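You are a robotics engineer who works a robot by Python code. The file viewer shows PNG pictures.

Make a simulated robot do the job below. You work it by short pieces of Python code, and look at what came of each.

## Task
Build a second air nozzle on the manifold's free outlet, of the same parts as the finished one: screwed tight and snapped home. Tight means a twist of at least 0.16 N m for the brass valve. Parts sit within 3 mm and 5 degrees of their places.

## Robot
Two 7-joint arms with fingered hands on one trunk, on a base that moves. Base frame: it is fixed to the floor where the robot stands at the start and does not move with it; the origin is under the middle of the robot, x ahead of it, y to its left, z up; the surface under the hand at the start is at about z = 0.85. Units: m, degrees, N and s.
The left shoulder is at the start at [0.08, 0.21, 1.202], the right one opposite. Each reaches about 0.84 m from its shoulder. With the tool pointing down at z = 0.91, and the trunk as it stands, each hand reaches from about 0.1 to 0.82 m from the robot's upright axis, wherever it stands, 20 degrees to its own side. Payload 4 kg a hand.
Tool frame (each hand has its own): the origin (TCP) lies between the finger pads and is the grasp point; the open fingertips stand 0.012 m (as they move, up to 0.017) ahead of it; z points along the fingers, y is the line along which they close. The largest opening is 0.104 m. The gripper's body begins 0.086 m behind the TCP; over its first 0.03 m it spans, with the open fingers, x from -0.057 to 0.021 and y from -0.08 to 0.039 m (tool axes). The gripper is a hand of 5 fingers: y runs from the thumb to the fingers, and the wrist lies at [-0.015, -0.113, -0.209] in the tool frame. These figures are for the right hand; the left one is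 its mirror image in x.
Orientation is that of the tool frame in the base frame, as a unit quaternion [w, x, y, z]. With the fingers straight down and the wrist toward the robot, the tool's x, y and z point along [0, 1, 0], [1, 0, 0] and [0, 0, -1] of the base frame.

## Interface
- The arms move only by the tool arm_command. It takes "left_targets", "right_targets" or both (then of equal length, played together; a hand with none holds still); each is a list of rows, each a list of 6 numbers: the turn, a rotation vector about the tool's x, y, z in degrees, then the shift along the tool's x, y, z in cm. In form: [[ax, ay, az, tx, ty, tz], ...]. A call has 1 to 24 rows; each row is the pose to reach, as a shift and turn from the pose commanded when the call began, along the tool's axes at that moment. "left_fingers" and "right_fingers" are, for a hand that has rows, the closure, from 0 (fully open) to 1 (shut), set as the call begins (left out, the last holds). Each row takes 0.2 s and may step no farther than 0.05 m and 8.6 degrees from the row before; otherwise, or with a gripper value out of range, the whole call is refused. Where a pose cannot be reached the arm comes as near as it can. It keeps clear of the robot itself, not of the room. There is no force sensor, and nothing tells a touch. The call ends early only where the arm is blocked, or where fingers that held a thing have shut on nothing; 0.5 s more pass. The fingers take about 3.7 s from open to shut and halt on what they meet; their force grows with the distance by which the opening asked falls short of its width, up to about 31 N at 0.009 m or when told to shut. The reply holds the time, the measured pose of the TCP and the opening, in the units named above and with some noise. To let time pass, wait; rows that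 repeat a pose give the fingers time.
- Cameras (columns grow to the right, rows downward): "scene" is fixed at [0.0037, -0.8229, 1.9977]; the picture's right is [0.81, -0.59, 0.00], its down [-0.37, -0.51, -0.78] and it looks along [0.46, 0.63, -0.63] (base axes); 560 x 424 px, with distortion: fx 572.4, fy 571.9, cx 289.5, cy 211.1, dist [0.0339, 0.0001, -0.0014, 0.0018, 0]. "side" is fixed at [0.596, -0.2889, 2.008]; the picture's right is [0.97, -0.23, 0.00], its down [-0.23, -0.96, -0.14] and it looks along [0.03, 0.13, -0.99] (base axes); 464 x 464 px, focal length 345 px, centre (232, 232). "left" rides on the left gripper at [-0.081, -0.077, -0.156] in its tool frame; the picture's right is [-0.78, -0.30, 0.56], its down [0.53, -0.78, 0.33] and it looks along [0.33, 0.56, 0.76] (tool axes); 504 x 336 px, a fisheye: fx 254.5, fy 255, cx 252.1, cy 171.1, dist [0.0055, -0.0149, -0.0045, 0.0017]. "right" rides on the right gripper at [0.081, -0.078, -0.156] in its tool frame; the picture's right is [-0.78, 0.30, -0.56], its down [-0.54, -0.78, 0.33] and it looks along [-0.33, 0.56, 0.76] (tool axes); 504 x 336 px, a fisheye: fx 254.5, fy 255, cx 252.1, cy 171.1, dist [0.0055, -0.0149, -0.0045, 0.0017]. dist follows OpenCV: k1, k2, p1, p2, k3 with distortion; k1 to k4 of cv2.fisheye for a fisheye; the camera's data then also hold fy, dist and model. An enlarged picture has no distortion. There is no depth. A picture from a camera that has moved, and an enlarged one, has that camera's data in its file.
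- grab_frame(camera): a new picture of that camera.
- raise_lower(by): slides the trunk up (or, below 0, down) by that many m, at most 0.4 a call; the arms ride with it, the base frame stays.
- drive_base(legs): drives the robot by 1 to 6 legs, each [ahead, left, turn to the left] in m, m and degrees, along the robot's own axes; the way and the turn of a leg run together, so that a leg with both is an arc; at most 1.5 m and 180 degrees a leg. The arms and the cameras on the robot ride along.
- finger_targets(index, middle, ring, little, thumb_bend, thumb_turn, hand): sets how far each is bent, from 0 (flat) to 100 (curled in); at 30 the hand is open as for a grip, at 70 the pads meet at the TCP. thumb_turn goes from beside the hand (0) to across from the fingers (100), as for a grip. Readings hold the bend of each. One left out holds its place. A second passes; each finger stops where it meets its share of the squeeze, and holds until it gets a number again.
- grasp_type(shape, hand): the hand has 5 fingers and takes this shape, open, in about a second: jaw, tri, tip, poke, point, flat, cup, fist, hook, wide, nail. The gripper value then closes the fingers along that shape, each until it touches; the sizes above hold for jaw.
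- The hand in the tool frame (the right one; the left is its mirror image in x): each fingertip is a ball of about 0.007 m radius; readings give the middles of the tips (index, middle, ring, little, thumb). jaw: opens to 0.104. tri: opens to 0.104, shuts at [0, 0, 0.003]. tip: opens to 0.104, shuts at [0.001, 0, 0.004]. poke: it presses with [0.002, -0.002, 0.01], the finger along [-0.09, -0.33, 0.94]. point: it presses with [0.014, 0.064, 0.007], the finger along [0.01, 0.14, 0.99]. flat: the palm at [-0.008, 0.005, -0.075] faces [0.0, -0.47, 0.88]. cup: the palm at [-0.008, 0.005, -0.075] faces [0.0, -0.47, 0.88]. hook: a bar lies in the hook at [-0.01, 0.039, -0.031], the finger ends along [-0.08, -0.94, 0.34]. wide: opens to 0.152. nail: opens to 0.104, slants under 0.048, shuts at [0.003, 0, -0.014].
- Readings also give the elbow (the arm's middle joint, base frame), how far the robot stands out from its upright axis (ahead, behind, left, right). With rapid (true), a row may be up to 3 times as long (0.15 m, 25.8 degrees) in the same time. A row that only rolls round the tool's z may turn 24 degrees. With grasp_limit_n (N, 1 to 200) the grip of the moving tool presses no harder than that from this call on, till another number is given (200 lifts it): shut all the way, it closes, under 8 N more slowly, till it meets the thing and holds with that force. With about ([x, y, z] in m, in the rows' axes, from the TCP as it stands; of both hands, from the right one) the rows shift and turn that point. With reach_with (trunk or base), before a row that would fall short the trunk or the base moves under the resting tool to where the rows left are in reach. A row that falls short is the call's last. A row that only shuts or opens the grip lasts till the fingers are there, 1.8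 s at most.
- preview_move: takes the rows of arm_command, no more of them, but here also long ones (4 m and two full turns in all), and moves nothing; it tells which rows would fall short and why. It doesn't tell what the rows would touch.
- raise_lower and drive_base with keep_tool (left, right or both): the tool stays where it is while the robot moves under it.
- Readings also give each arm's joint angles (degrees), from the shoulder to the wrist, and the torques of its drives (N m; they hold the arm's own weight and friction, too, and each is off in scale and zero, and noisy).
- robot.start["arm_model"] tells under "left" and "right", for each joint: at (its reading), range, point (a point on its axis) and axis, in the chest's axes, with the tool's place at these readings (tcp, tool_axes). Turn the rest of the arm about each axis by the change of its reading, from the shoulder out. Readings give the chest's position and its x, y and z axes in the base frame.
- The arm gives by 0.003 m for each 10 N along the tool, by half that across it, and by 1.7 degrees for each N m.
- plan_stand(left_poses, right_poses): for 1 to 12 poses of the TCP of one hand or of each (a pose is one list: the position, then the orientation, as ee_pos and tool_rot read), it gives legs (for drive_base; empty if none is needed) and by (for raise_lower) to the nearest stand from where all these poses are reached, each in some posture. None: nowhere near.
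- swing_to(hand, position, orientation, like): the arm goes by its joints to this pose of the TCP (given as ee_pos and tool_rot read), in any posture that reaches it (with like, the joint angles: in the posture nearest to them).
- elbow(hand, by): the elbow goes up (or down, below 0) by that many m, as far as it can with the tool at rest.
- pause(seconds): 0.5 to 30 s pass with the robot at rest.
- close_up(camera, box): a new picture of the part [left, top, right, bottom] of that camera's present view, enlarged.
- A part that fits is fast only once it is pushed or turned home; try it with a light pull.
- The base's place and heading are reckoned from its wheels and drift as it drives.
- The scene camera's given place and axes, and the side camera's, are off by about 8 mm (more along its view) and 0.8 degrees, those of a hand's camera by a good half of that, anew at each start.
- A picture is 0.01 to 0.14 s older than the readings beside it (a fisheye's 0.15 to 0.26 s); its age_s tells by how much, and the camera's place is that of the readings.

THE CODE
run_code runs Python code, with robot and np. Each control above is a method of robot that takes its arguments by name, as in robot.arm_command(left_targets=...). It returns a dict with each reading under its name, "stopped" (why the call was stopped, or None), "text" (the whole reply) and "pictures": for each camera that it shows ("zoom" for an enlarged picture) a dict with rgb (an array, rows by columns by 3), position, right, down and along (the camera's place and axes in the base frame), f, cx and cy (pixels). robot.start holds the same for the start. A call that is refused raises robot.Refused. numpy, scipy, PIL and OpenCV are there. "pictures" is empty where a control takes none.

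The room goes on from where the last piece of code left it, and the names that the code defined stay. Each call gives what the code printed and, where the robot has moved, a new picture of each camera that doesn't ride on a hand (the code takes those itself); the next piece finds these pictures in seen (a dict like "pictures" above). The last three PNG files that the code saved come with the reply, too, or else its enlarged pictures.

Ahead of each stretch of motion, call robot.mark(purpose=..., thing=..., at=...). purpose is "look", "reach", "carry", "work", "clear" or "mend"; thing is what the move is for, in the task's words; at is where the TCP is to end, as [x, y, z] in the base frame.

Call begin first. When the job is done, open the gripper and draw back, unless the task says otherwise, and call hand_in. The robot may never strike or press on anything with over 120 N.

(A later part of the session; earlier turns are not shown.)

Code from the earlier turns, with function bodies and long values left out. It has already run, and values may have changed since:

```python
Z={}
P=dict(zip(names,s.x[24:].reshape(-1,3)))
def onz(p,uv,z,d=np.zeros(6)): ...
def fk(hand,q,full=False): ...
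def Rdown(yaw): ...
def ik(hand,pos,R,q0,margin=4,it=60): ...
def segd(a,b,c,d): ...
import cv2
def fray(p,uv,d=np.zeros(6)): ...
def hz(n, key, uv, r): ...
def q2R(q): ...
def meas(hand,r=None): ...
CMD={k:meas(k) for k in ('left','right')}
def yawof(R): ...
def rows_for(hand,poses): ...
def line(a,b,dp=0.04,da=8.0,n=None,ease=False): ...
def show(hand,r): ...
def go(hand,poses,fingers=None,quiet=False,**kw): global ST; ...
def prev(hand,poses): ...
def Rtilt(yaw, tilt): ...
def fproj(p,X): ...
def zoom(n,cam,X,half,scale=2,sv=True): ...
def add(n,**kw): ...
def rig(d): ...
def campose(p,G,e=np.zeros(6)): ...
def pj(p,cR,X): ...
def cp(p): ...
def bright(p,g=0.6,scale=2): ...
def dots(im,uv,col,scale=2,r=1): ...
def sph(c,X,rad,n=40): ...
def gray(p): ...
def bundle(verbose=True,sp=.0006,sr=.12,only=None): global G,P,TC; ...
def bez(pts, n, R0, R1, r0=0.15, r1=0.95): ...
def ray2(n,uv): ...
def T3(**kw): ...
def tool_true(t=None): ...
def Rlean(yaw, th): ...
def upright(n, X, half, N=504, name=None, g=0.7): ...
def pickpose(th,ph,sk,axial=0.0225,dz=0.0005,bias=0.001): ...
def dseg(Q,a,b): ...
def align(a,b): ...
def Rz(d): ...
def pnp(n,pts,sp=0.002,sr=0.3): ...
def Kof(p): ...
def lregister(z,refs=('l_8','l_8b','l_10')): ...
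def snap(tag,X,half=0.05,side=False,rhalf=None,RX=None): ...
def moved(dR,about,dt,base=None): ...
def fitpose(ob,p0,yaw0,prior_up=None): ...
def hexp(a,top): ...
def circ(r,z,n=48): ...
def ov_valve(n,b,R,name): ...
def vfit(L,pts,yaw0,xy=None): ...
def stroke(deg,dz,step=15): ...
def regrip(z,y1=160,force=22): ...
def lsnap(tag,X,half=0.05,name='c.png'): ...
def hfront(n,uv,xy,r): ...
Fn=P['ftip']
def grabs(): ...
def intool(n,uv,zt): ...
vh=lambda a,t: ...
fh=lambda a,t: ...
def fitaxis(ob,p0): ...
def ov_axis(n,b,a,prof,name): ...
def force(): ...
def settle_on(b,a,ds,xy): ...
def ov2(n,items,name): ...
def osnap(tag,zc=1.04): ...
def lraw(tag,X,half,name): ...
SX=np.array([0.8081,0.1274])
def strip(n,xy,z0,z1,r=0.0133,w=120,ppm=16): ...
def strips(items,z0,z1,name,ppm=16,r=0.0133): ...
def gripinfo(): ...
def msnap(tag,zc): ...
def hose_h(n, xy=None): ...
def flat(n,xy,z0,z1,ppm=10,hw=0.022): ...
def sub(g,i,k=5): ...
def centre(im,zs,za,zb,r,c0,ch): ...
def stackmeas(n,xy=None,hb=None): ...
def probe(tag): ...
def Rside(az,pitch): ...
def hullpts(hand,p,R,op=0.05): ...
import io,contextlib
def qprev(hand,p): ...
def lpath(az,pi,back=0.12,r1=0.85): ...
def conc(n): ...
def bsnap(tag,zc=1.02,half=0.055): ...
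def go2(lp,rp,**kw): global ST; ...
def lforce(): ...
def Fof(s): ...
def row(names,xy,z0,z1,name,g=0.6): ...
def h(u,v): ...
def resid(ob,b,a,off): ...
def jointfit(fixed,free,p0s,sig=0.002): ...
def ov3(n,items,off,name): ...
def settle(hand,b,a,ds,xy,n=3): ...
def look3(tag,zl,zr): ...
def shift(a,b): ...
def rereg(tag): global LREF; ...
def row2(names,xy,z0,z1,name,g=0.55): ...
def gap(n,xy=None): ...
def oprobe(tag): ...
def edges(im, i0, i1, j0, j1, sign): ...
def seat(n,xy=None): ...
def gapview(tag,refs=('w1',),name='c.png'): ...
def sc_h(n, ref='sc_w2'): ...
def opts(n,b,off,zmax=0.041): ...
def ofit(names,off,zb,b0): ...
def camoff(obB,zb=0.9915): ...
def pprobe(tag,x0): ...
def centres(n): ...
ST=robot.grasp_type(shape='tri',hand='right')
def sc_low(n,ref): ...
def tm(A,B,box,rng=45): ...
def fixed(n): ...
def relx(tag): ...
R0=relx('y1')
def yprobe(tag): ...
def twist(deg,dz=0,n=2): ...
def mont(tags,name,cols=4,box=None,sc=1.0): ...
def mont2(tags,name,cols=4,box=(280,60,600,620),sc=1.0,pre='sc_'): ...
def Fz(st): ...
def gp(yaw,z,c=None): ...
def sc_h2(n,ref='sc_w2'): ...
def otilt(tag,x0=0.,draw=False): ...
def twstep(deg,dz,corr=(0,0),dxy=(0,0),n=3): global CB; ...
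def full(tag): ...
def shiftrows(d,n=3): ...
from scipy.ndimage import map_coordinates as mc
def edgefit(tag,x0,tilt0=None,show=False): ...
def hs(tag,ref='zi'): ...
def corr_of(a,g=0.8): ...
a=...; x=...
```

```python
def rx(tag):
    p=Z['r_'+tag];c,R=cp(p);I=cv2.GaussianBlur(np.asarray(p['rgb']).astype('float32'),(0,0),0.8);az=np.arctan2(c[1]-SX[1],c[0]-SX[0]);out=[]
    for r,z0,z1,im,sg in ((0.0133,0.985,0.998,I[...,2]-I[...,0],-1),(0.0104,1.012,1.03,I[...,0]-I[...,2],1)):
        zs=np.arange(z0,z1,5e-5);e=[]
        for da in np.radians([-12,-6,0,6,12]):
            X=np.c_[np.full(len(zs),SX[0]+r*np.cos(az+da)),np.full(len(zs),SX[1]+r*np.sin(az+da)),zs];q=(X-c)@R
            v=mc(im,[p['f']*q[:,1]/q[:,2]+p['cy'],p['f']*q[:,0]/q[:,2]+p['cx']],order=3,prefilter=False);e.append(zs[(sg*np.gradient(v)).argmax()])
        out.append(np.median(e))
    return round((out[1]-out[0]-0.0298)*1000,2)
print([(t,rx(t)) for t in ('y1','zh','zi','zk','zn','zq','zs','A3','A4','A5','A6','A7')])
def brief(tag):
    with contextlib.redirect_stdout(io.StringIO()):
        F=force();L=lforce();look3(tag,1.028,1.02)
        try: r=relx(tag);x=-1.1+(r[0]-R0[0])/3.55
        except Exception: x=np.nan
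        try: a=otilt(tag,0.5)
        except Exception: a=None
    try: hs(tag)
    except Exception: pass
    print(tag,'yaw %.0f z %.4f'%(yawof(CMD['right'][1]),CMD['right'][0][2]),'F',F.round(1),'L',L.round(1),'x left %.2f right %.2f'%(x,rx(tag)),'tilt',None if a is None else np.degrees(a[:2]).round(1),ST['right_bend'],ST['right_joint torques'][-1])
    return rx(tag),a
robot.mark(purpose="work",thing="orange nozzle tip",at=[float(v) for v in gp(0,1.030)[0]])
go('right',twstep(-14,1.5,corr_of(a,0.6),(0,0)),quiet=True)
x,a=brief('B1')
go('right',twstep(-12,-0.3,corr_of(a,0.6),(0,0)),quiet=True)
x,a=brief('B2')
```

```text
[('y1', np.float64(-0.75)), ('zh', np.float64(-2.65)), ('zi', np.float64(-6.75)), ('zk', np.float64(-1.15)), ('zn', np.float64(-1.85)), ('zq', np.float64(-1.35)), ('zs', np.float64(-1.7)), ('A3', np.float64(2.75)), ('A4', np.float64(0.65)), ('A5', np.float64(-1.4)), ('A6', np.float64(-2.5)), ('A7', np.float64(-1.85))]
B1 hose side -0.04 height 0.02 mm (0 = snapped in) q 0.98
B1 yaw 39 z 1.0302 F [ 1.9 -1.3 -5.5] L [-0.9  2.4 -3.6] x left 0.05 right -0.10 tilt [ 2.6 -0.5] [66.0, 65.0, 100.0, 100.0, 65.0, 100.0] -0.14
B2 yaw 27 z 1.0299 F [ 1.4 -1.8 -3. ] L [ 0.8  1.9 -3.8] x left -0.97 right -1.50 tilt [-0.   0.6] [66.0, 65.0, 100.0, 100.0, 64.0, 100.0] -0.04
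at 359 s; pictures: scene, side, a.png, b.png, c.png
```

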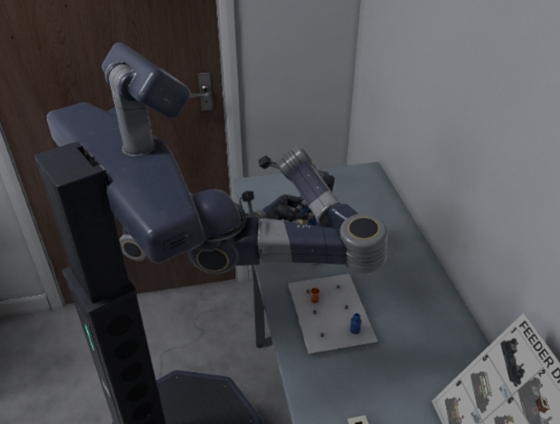

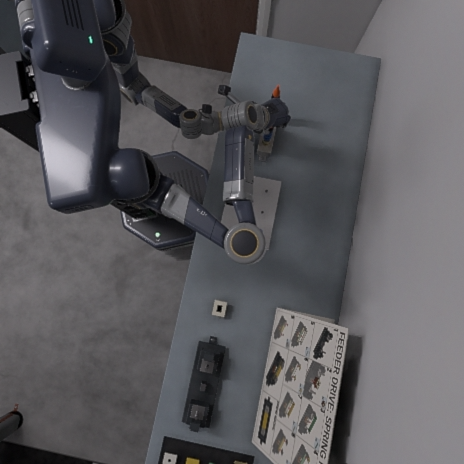

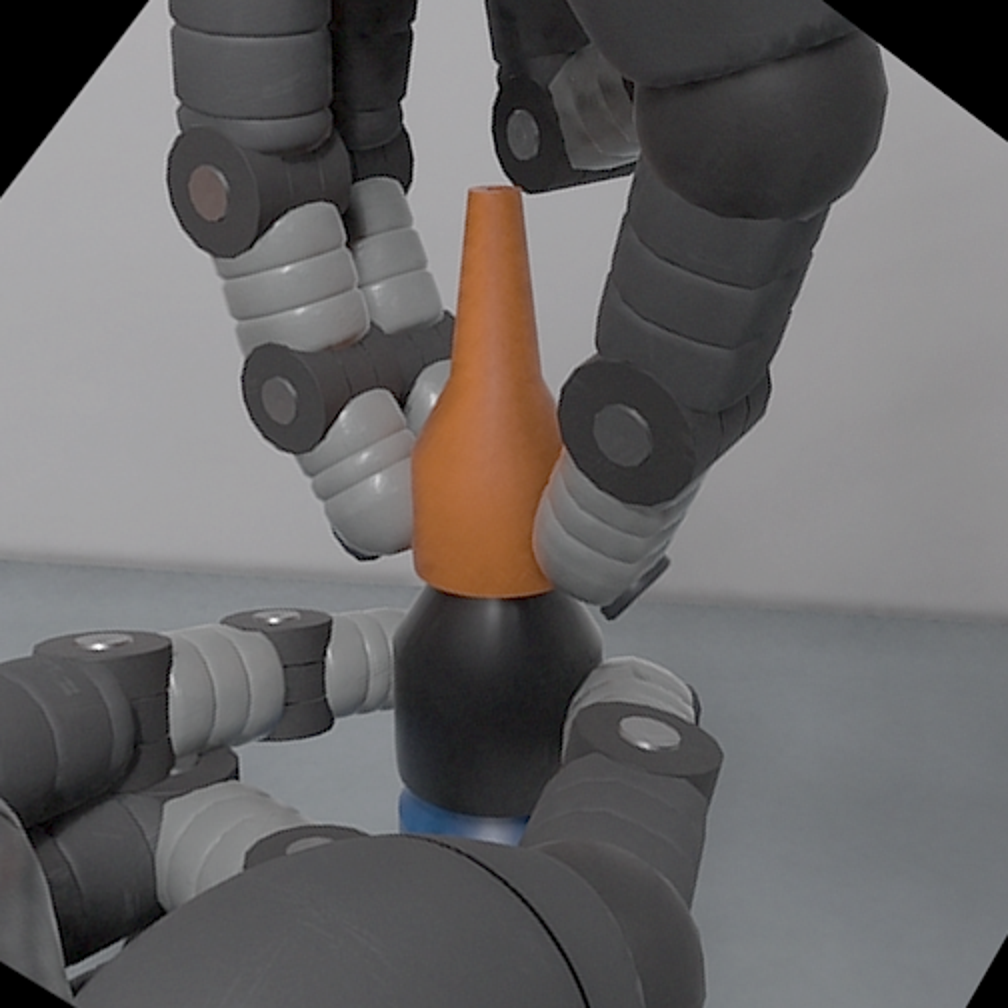

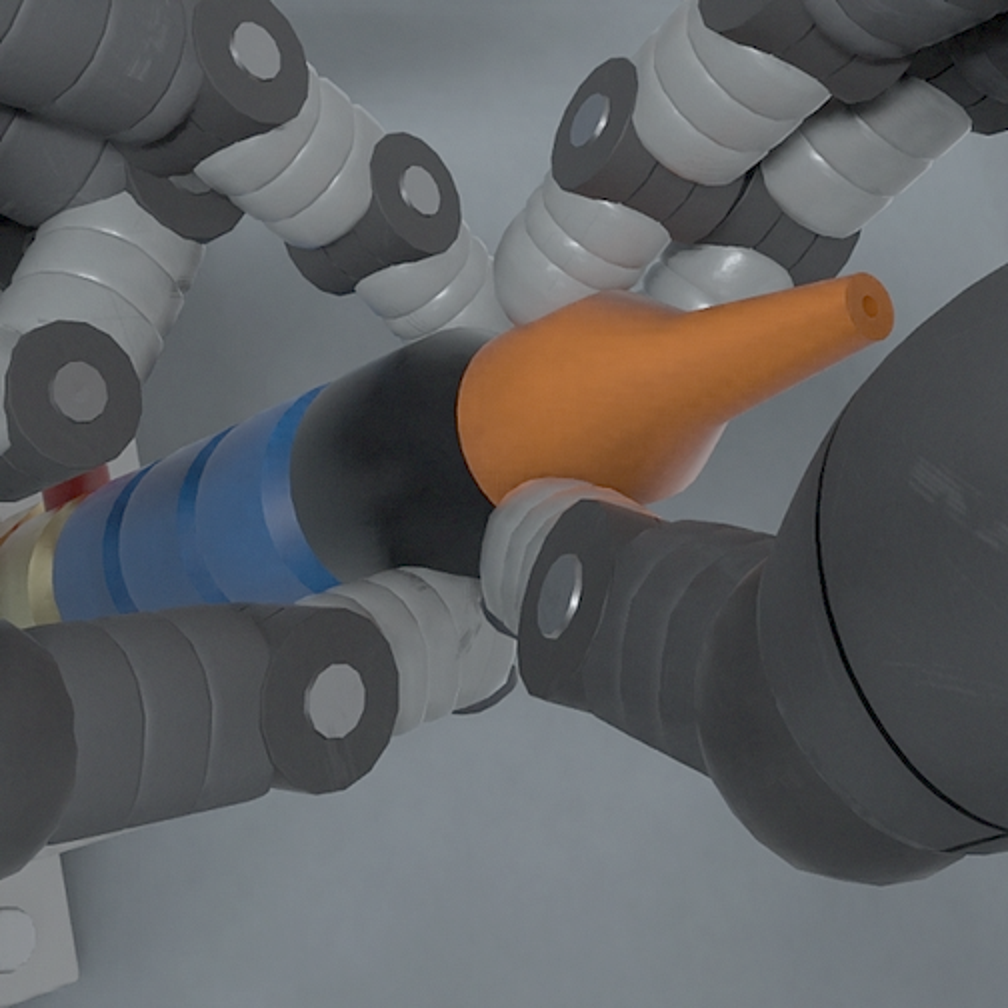

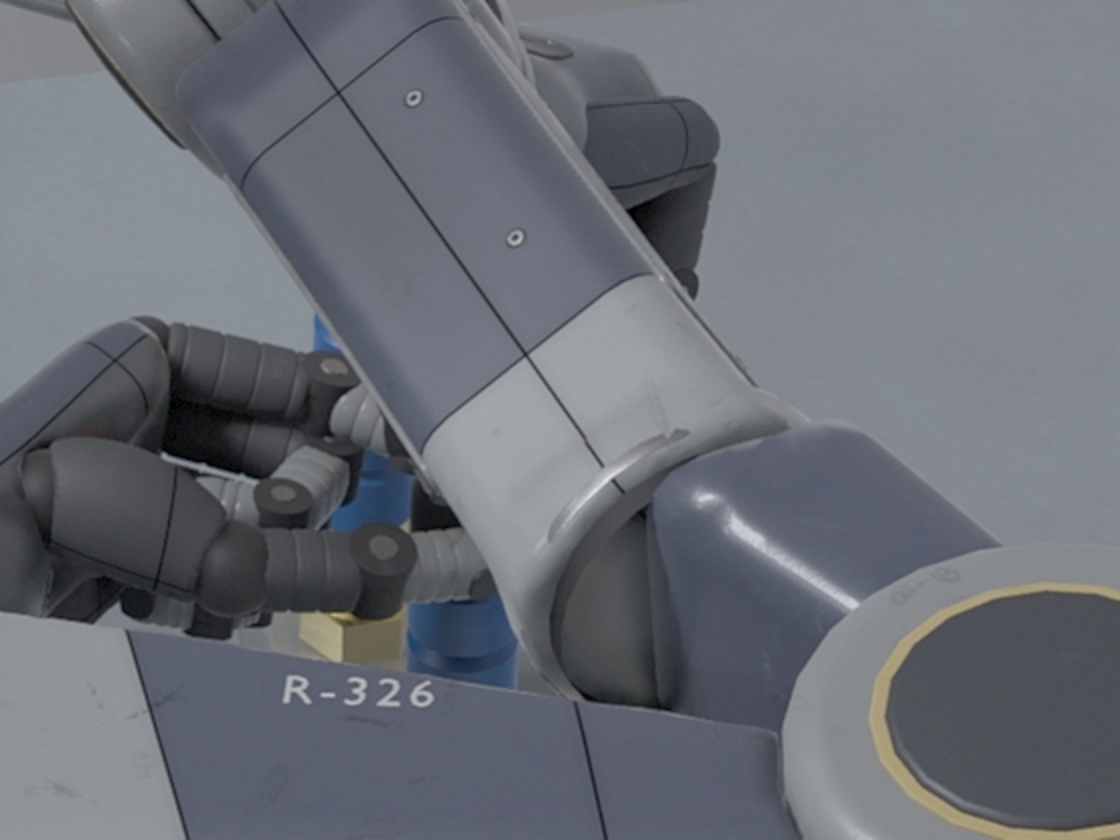

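```python
robot.mark(purpose="work",thing="orange nozzle tip",at=[float(v) for v in gp(-33,1.029)[0]])
print(qprev('right',twstep(-60,-1.0,n=15)))
for tag,dz in (('B3',-1.0),('B4',0),('B5',0),('B6',0),('B7',0)):
    r=go('right',twstep(-12,dz,corr_of(a,0.3),(0,0)),quiet=True)
    x,a=brief(tag)
    if r['stopped'] or x>-0.5: break
```

```text
every row is in reach
B3 yaw 15 z 1.0289 F [ 3.2 -1.7 -4.3] L [-0.   2.  -3.6] x left -1.53 right -0.85 tilt [-0.1  0.8] [66.0, 66.0, 100.0, 100.0, 64.0, 100.0] 0.0
B4 yaw 3 z 1.0289 F [ 3.  -1.9 -4.5] L [ 0.6  1.8 -3.7] x left -2.20 right -1.70 tilt [3.4 0.3] [66.0, 66.0, 100.0, 100.0, 64.0, 100.0] -0.04
B5 yaw -9 z 1.0289 F [ 1.6 -3.2 -2. ] L [-0.8  2.4 -3.7] x left -3.25 right -1.40 tilt [-26.6  18.8] [66.0, 66.0, 100.0, 100.0, 64.0, 100.0] 0.0
B6 yaw -21 z 1.0289 F [ 2.5 -2.8 -1.4] L [-0.7  2.5 -3.6] x left -2.43 right -1.20 tilt [-2.4  2.4] [66.0, 66.0, 100.0, 100.0, 64.0, 100.0] 0.03
B7 hose side -0.02 height 0.02 mm (0 = snapped in) q 0.98
B7 yaw -33 z 1.0289 F [ 1.5 -3.1 -0.8] L [-1.4  2.8 -3.8] x left 0.49 right -0.30 tilt [-3.7 -2.1] [66.0, 66.0, 100.0, 100.0, 64.0, 100.0] 0.05
at 364 s; pictures: scene, side, a.png, b.png, c.png
```

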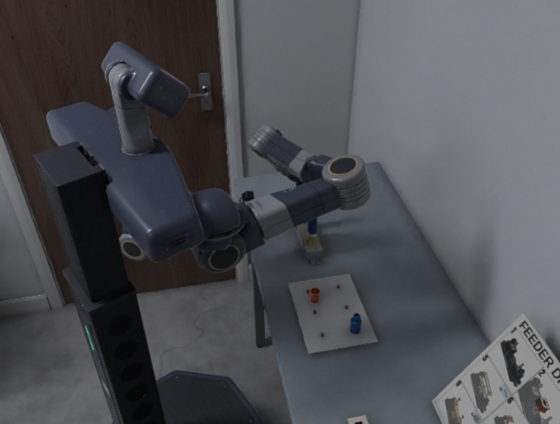

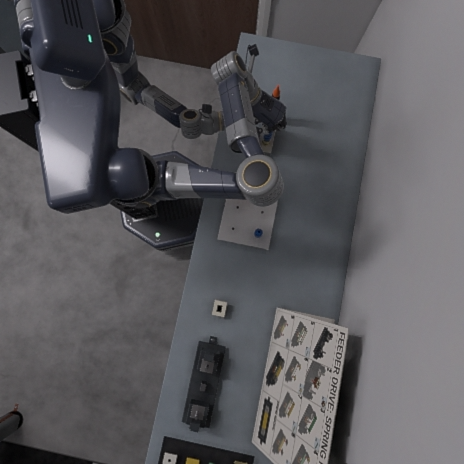

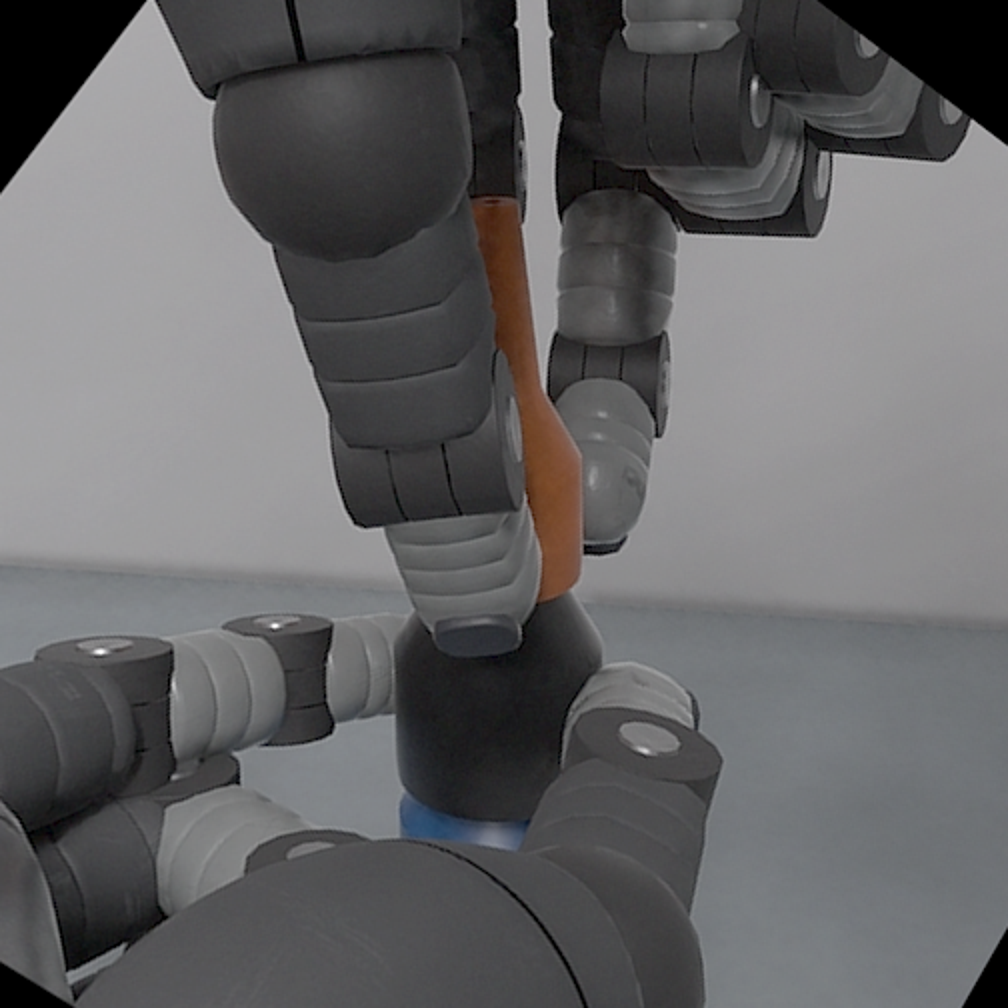

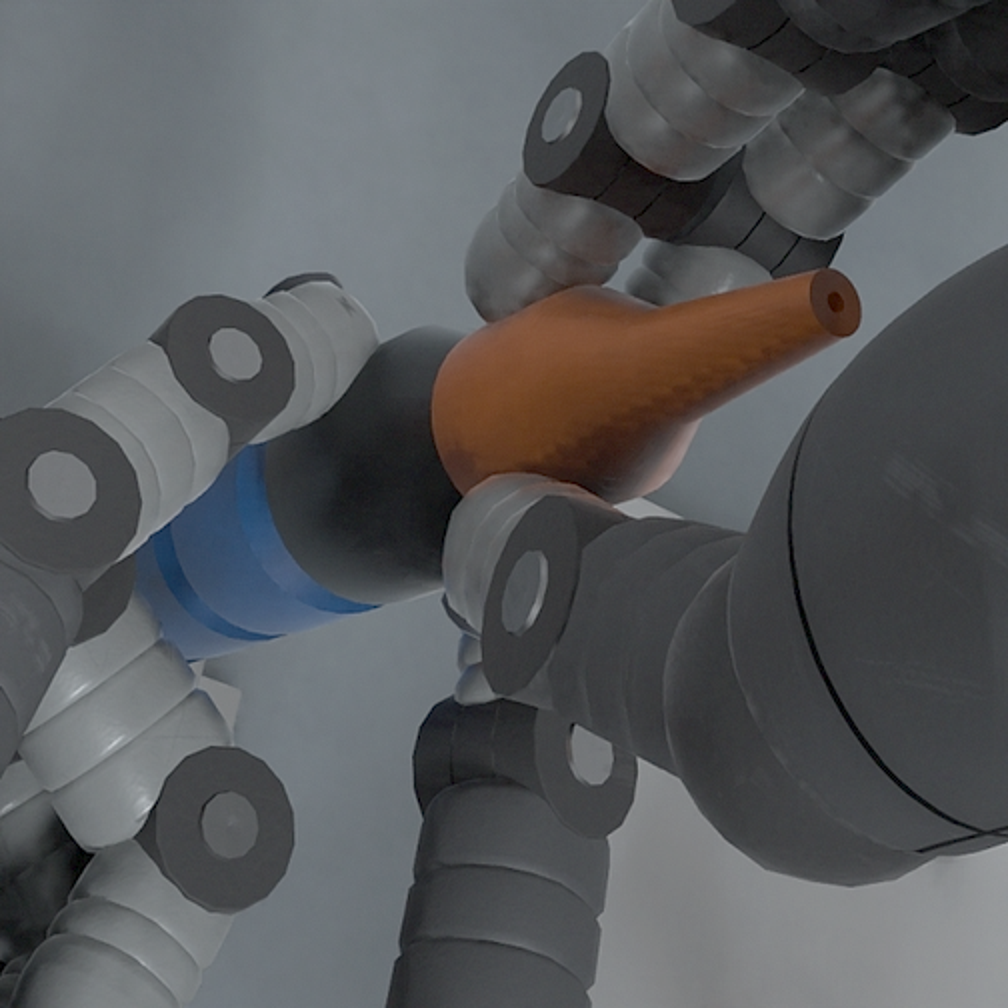

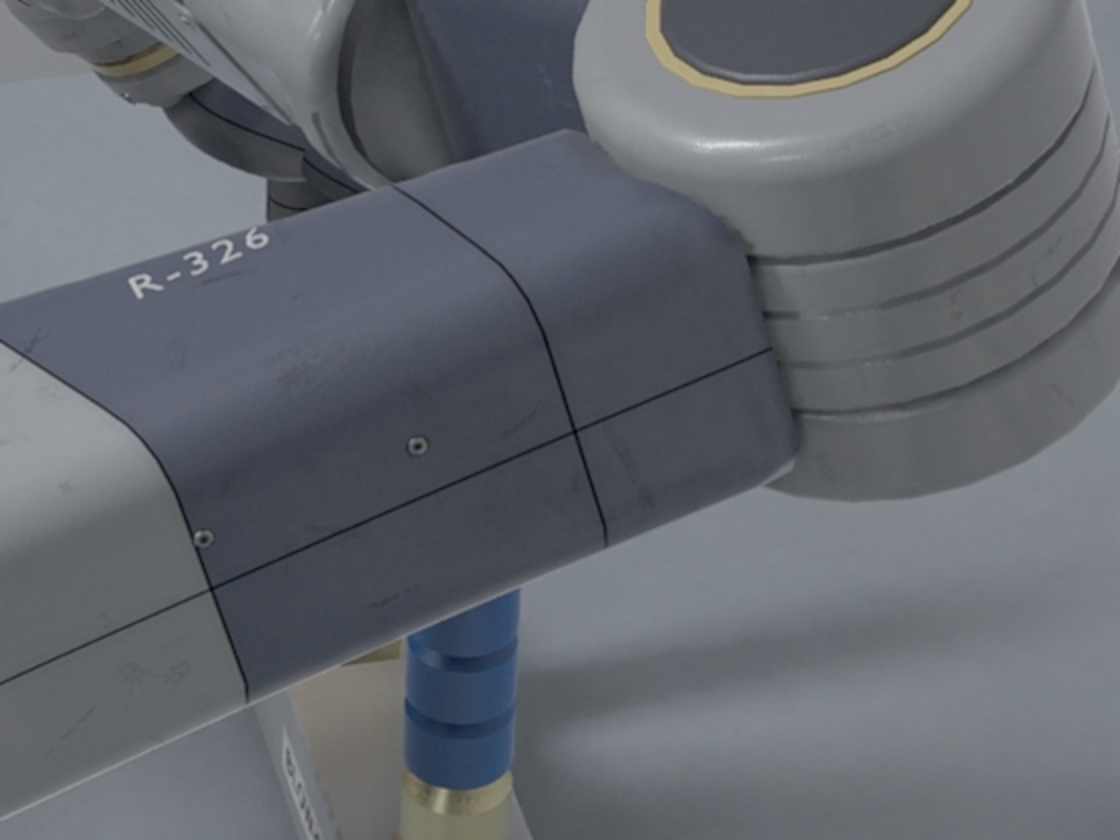

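```python
mont(['A7','B1','B2','B3','B4','B5','B6','B7'],'a.png',8,(190,70,310,430),1.6)
mont2(['B1','B2','B3','B4','B5','B6'],'b.png',3,(220,220,920,640),0.75,'r_')
print(np.degrees(-CMD['right'][1][:2,2]))
```

```text
(1536, 576)
(1575, 630)
[-1.1679  3.8429]
at 364 s; pictures: a.png, b.png
```

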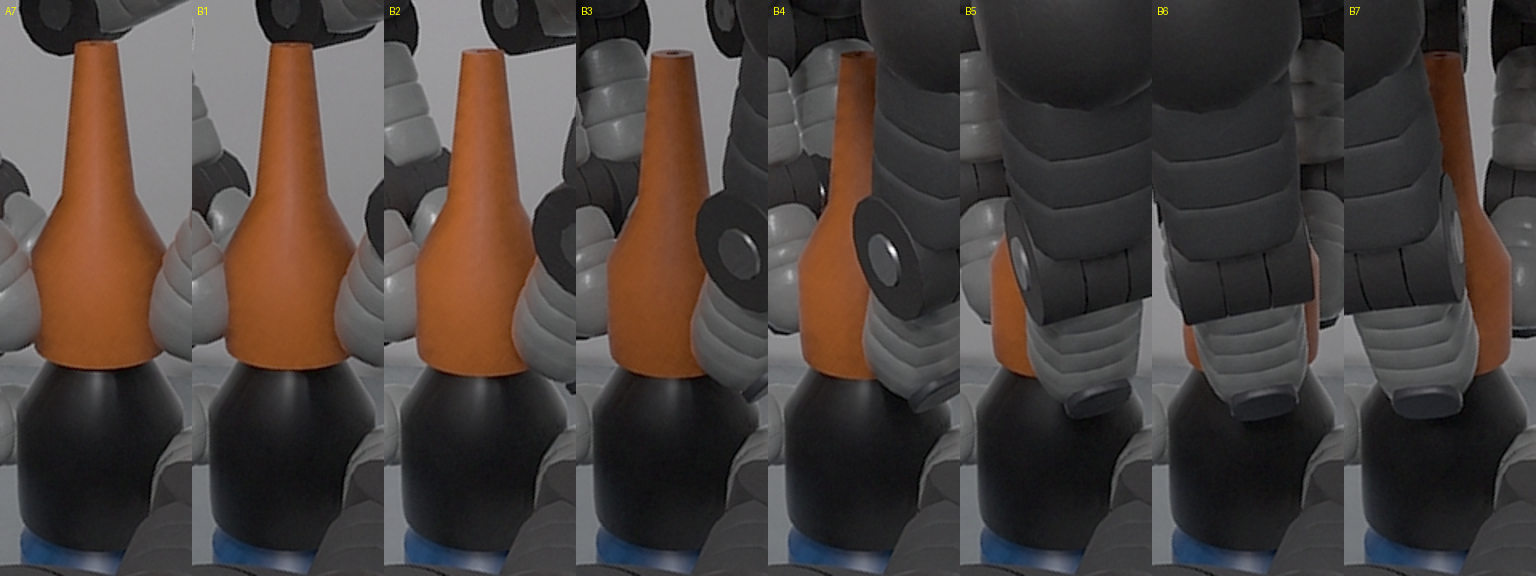

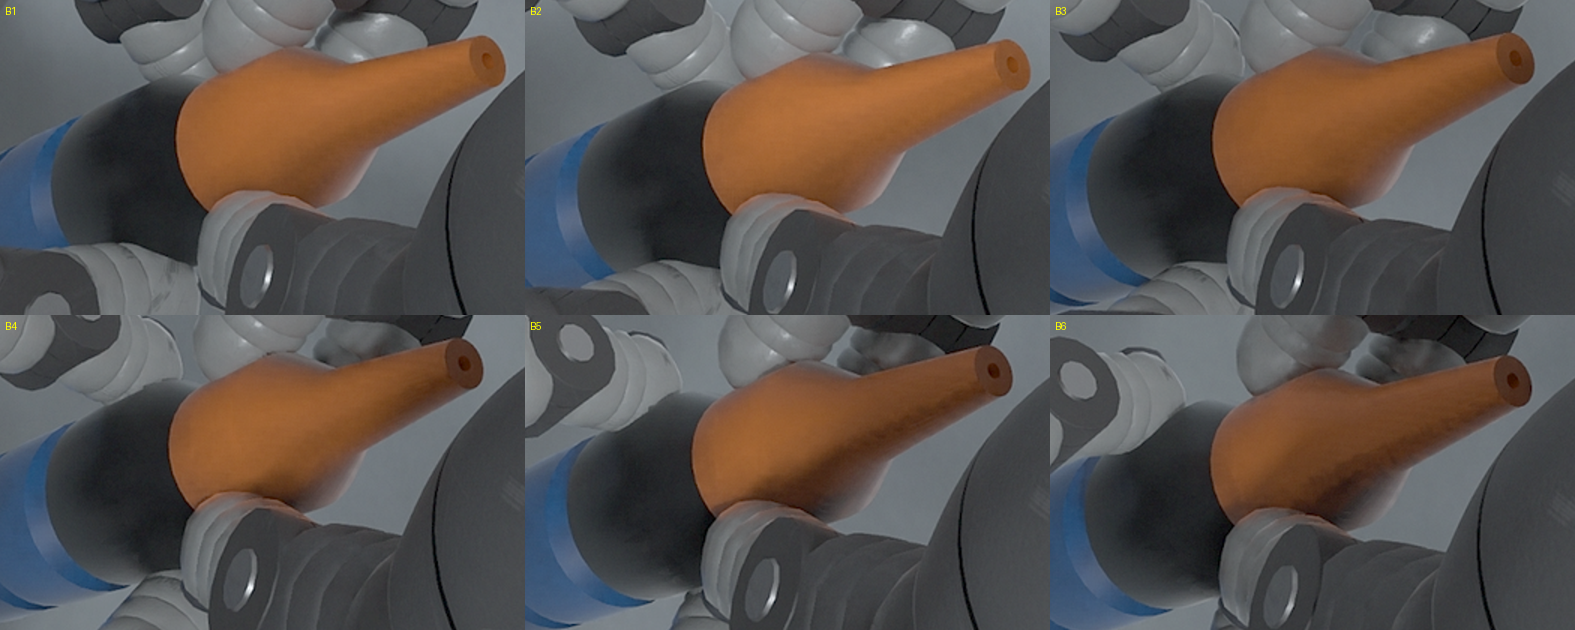

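```python
bright(Z['sc_tray'],0.7).save('a.png')
with contextlib.redirect_stdout(io.StringIO()):
    z=zoom('l_fin','left',np.r_[Fn,1.03],0.05,sv=False);upright('l_fin',np.r_[Fn,1.03],0.045,name='b.png',g=0.6)
bright(Z['r_tray'],0.7).save('c.png')
print({k:np.round(v,3) for k,v in P.items()} if isinstance(P,dict) else None)
```

```text
Traceback (most recent call last):
  File "code252", line 3, in <module>
    z=zoom('l_fin','left',np.r_[Fn,1.03],0.05,sv=False);upright('l_fin',np.r_[Fn,1.03],0.045,name='b.png',g=0.6)
  File "code12", line 9, in zoom
    u,v=fproj(p,X);hp=half/np.linalg.norm(np.asarray(X)-p['position'])*p['f']
        ~~~~~^^^^^
  File "code12", line 2, in fproj
    v=(np.asarray(X,float)-p['position'])@camR(p)
       ~~~~~~~~~~~~~~~~~~~^~~~~~~~~~~~~~
ValueError: operands could not be broadcast together with shapes (4,) (3,)
at 364 s; pictures: a.png
```

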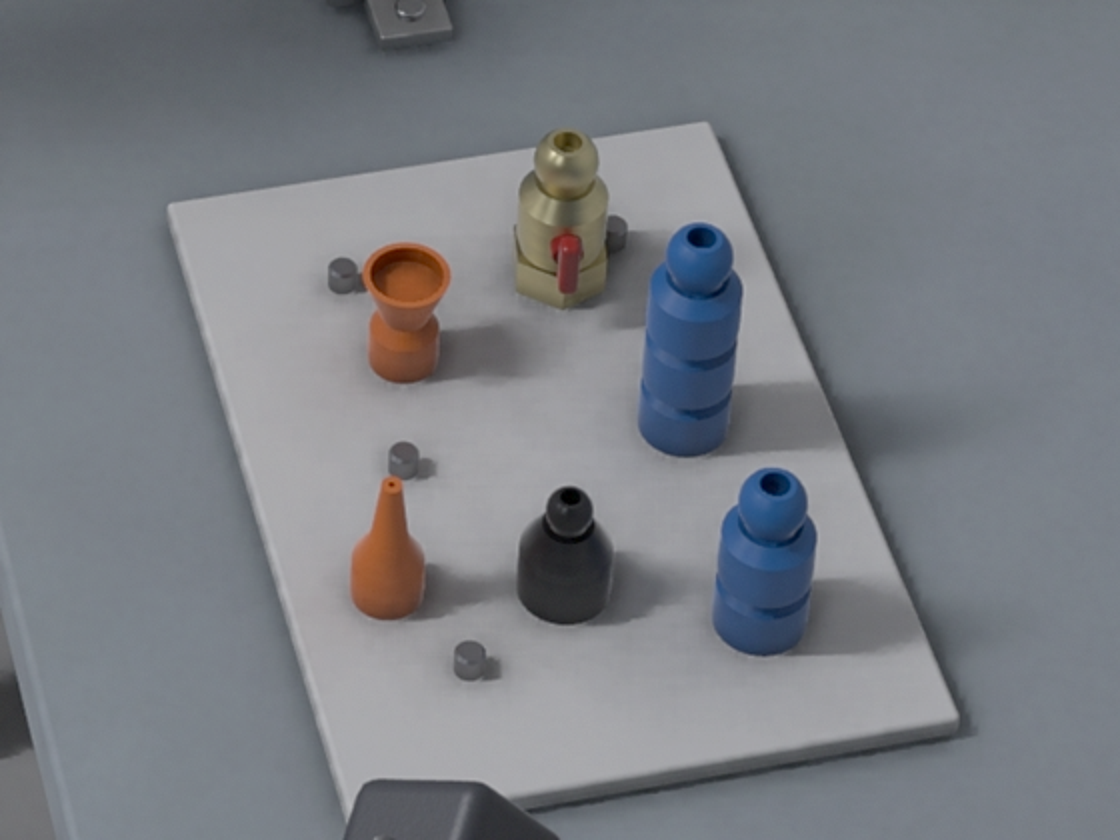

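```python
with contextlib.redirect_stdout(io.StringIO()):
    z=zoom('l_fin','left',np.r_[Fn[:2],1.03],0.06,sv=False);upright('l_fin',np.r_[Fn[:2],1.03],0.05,name='a.png',g=0.6)
    z=zoom('si_fin','side',np.r_[(Fn[:2]+SX)/2,1.03],0.11,sv=False);bright(z,0.7).save('b.png')
bright(Z['r_tray'],0.7).save('c.png')
```

```text
at 364 s; pictures: a.png, b.png, c.png
```

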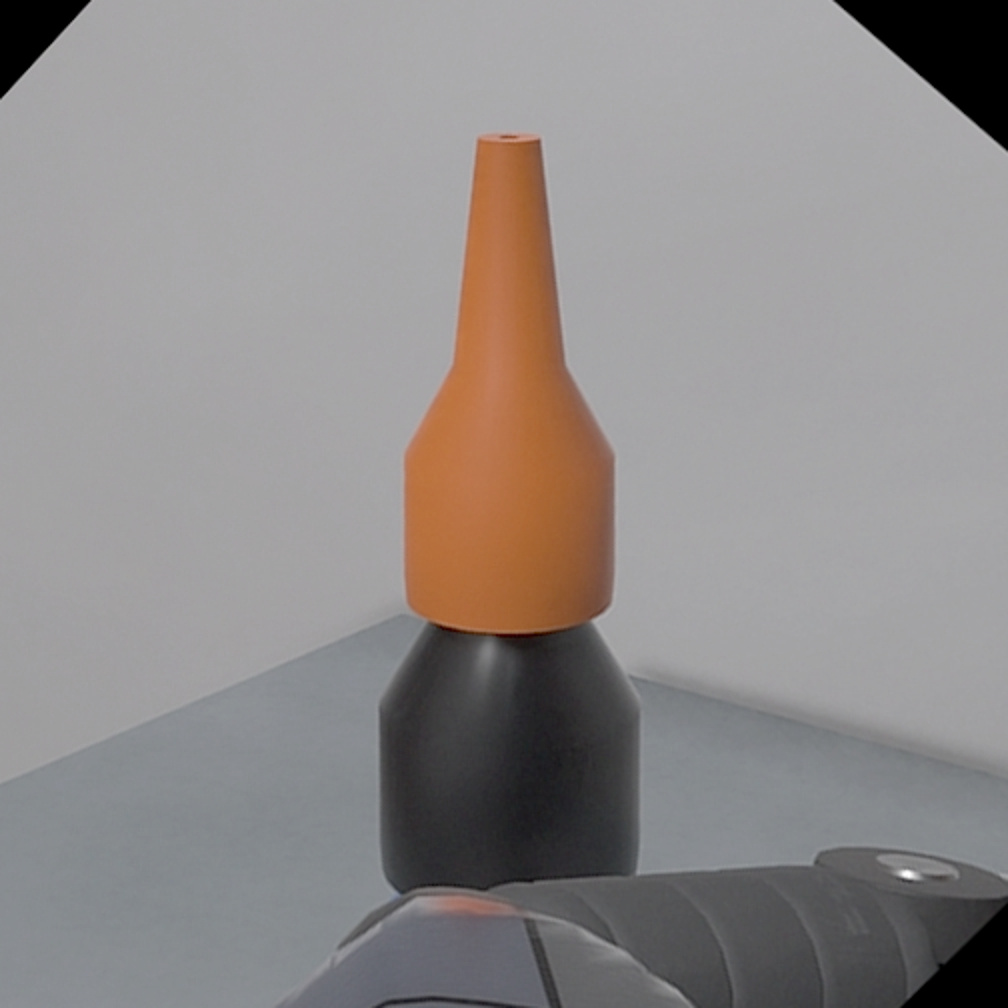

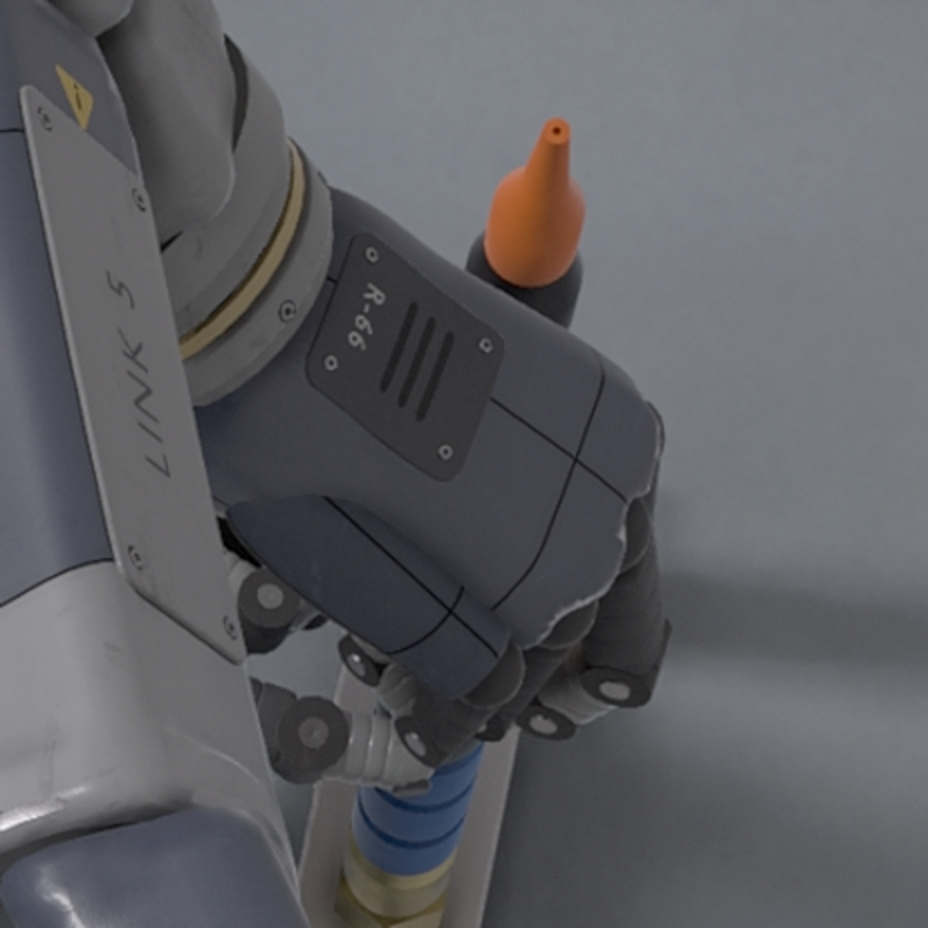

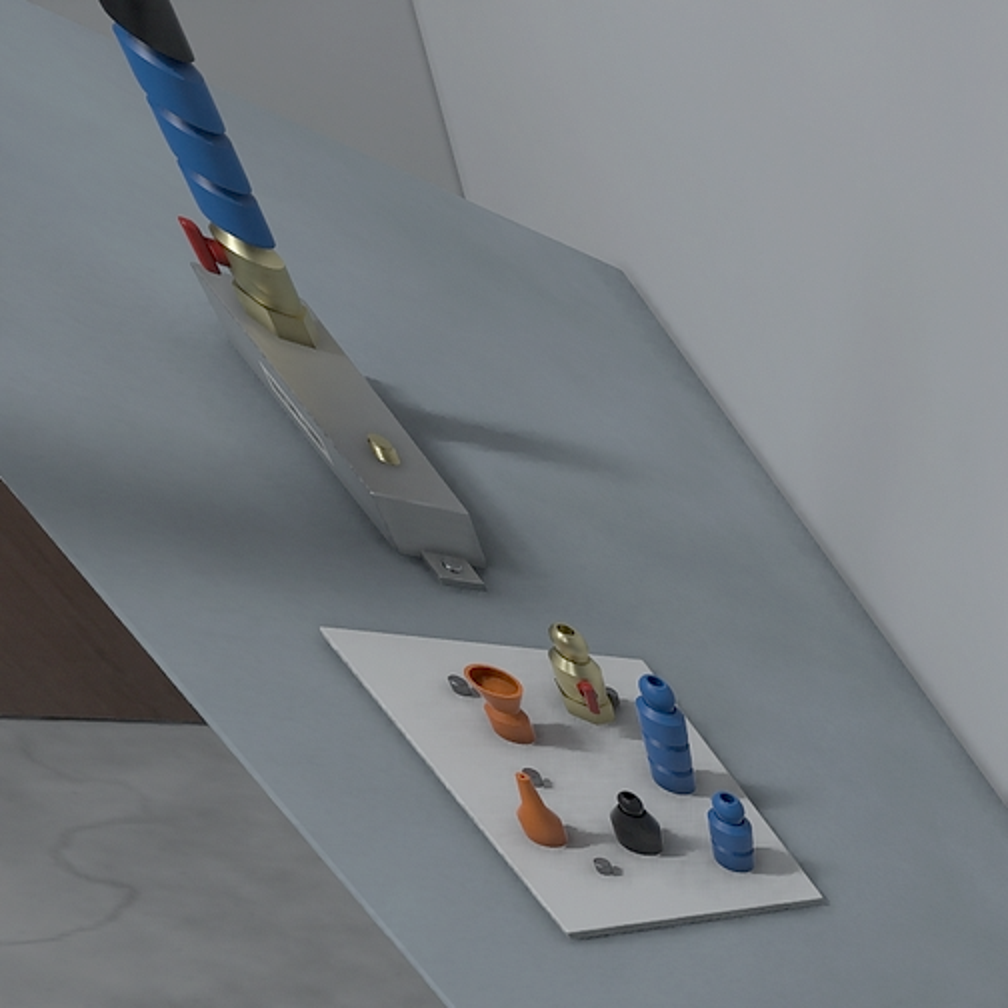

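```python
def hs2(tag,ref='zi'):
    f=lambda t,y0,y1,x0,x1:cv2.resize(np.clip(np.asarray(Z['sc_'+t]['rgb']).astype('float32')[y0:y1,x0:x1]@np.array([-1,0,1],'float32'),20,255),None,fx=5,fy=5,interpolation=cv2.INTER_CUBIC)
    r=cv2.matchTemplate(f(tag,308,352,192,268),f(ref,319,342,196,264),cv2.TM_CCOEFF_NORMED);j,i=np.unravel_index(r.argmax(),r.shape)
    return round((i/5-4)/2.25,2),round(-(j/5-11)/1.86,2),round(float(r.max()),2)
for t in 'w1 w2 w3 w4 w5 w6 w7 w8 x1 x3 x4 x5 y0 y1 y2 y3 y4 z0 z1 z2 zb zc zd ze zf zg zh B7'.split():
    try: print(t,Z['sc_'+t]['t'],hs2(t))
    except Exception as e: print(t,e)
```

```text
w1 271.3 (np.float64(0.09), np.float64(-0.65), 0.9)
w2 273.2 (np.float64(0.0), np.float64(-0.75), 0.96)
w3 275.0 (np.float64(-0.09), np.float64(-0.43), 0.95)
w4 276.3 (np.float64(-0.09), np.float64(-0.86), 0.96)
w5 277.7 (np.float64(-0.09), np.float64(0.11), 0.97)
w6 279.4 (np.float64(0.0), np.float64(-0.11), 0.98)
w7 280.2 (np.float64(0.0), np.float64(-0.11), 0.98)
w8 281.3 (np.float64(0.0), np.float64(-0.11), 0.98)
x1 285.7 (np.float64(0.0), np.float64(-0.11), 0.98)
x3 288.3 (np.float64(0.0), np.float64(-0.11), 0.98)
x4 289.4 (np.float64(0.0), np.float64(-0.11), 0.98)
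x5 290.8 (np.float64(0.0), np.float64(-0.11), 0.98)
y0 292.8 (np.float64(0.18), np.float64(5.91), 0.8)
y1 300.0 (np.float64(0.18), np.float64(-1.18), 0.97)
y2 302.6 (np.float64(0.18), np.float64(2.26), 0.97)
y3 303.4 (np.float64(0.27), np.float64(2.26), 0.96)
y4 304.2 (np.float64(0.18), np.float64(2.37), 0.96)
z0 304.2 (np.float64(0.18), np.float64(2.37), 0.96)
z1 305.7 (np.float64(0.0), np.float64(-1.18), 0.97)
z2 307.1 (np.float64(0.09), np.float64(-0.0), 0.99)
zb 317.2 (np.float64(0.18), np.float64(-0.22), 0.98)
zc 319.4 (np.float64(0.18), np.float64(0.32), 0.96)
zd 321.5 (np.float64(0.09), np.float64(-0.11), 0.97)
ze 323.4 (np.float64(0.62), np.float64(-0.86), 0.96)
zf 324.7 (np.float64(0.18), np.float64(-0.75), 0.96)
zg 325.9 (np.float64(0.36), np.float64(-1.08), 0.96)
zh 327.2 (np.float64(0.0), np.float64(-0.0), 0.99)
B7 363.9 (np.float64(0.0), np.float64(-0.0), 0.92)
at 364 s; pictures: none, as the robot has not moved
```

```python
strips([('l_fa',Fn)]+[(n,SX) for n in ('l_44','l_45','l_52','l_53','l_54','l_55','l_o1w','l_o3','l_o4','l_o5w','l_m4','l_m5','l_m7')],0.918,0.94,'a.png',ppm=24)
strips([('l_fb',Fn)]+[(n,SX) for n in ('l_44','l_45','l_52','l_53','l_54','l_55','l_o1w','l_o3','l_o4','l_o5w','l_m4','l_m5','l_m7')],0.98,1.03,'b.png',ppm=20)
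```

```text
at 364 s; pictures: a.png, b.png
```

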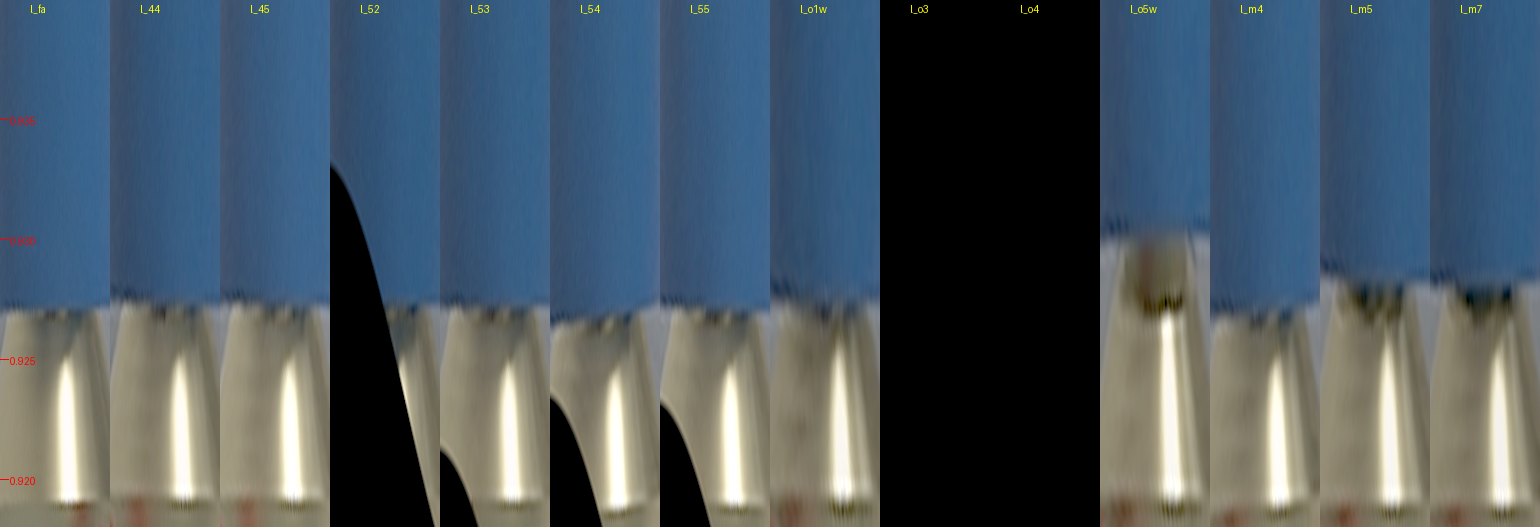

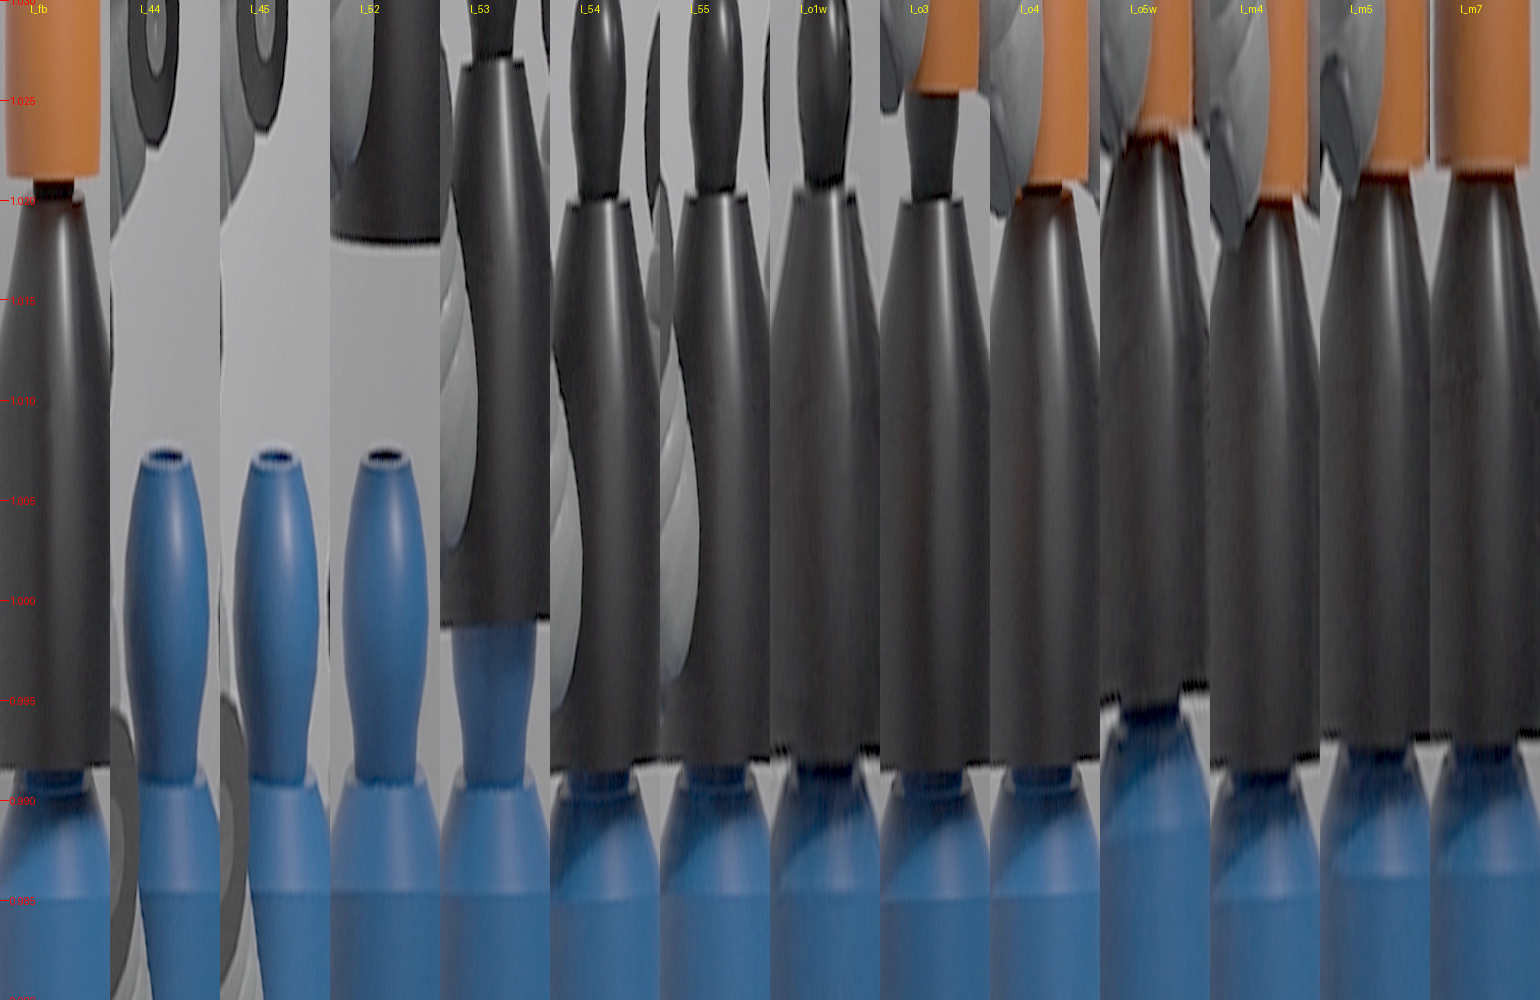

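```python
for n in ['l_o3','l_o4','l_m4','l_n3','l_n4','l_q3','l_q4','l_u1c','l_u2','l_u3','l_u4','l_u6','l_u7','l_u8','l_u9','l_v1']:
    try: print(n,end=' ');stackmeas(n)
    except Exception as e: print('fail',e)
print([n for n in Z if n.startswith('r_o')])
```

```text
l_o3 l_o3 top 1.0718 hose c nan tilt nan black dev nan nan spout dev nan
l_o4 l_o4 top 1.0669 hose c nan tilt nan black dev nan nan spout dev nan
l_m4 l_m4 top 1.0663 hose c -0.66 tilt -0.18 black dev -0.02 -0.03 spout dev 0.26
l_n3 l_n3 top 1.0663 hose c -0.71 tilt -0.18 black dev -0.05 -0.06 spout dev 0.15
l_n4 l_n4 top 1.0663 hose c -0.07 tilt -0.10 black dev -0.03 -0.03 spout dev 0.30
l_q3 l_q3 top 1.0672 hose c -0.65 tilt 0.05 black dev -0.04 -0.04 spout dev 0.25
l_q4 l_q4 top 1.0664 hose c -0.49 tilt -0.17 black dev -0.03 -0.03 spout dev 0.26
l_u1c l_u1c top 1.0802 hose c -0.37 tilt -0.09 black dev 0.02 -0.94 spout dev -0.38
l_u2 l_u2 top 1.0723 hose c -1.09 tilt -0.07 black dev 0.02 0.23 spout dev -1.19
l_u3 l_u3 top 1.0709 hose c -1.29 tilt -0.01 black dev 0.01 0.66 spout dev 1.15
l_u4 l_u4 top 1.0697 hose c -1.18 tilt 0.05 black dev -0.01 -0.01 spout dev 1.19
l_u6 l_u6 top 1.0693 hose c -1.50 tilt 0.03 black dev -0.02 -0.03 spout dev 0.19
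l_u7 l_u7 top 1.0686 hose c -1.62 tilt -0.14 black dev -0.05 -0.06 spout dev 0.01
l_u8 l_u8 top 1.0673 hose c -1.60 tilt -0.10 black dev -0.02 -0.04 spout dev 0.33
l_u9 l_u9 top 1.0652 hose c -1.45 tilt -0.03 black dev -0.05 -0.08 spout dev 0.20
l_v1 l_v1 top 1.0650 hose c -1.31 tilt 0.11 black dev -0.02 -0.02 spout dev 0.25
['r_o1', 'r_o1z', 'r_o1b', 'r_o2', 'r_o2b', 'r_o2c', 'r_o3', 'r_o4', 'r_o5', 'r_o5b', 'r_o5c']
at 364 s; pictures: none, as the robot has not moved
```

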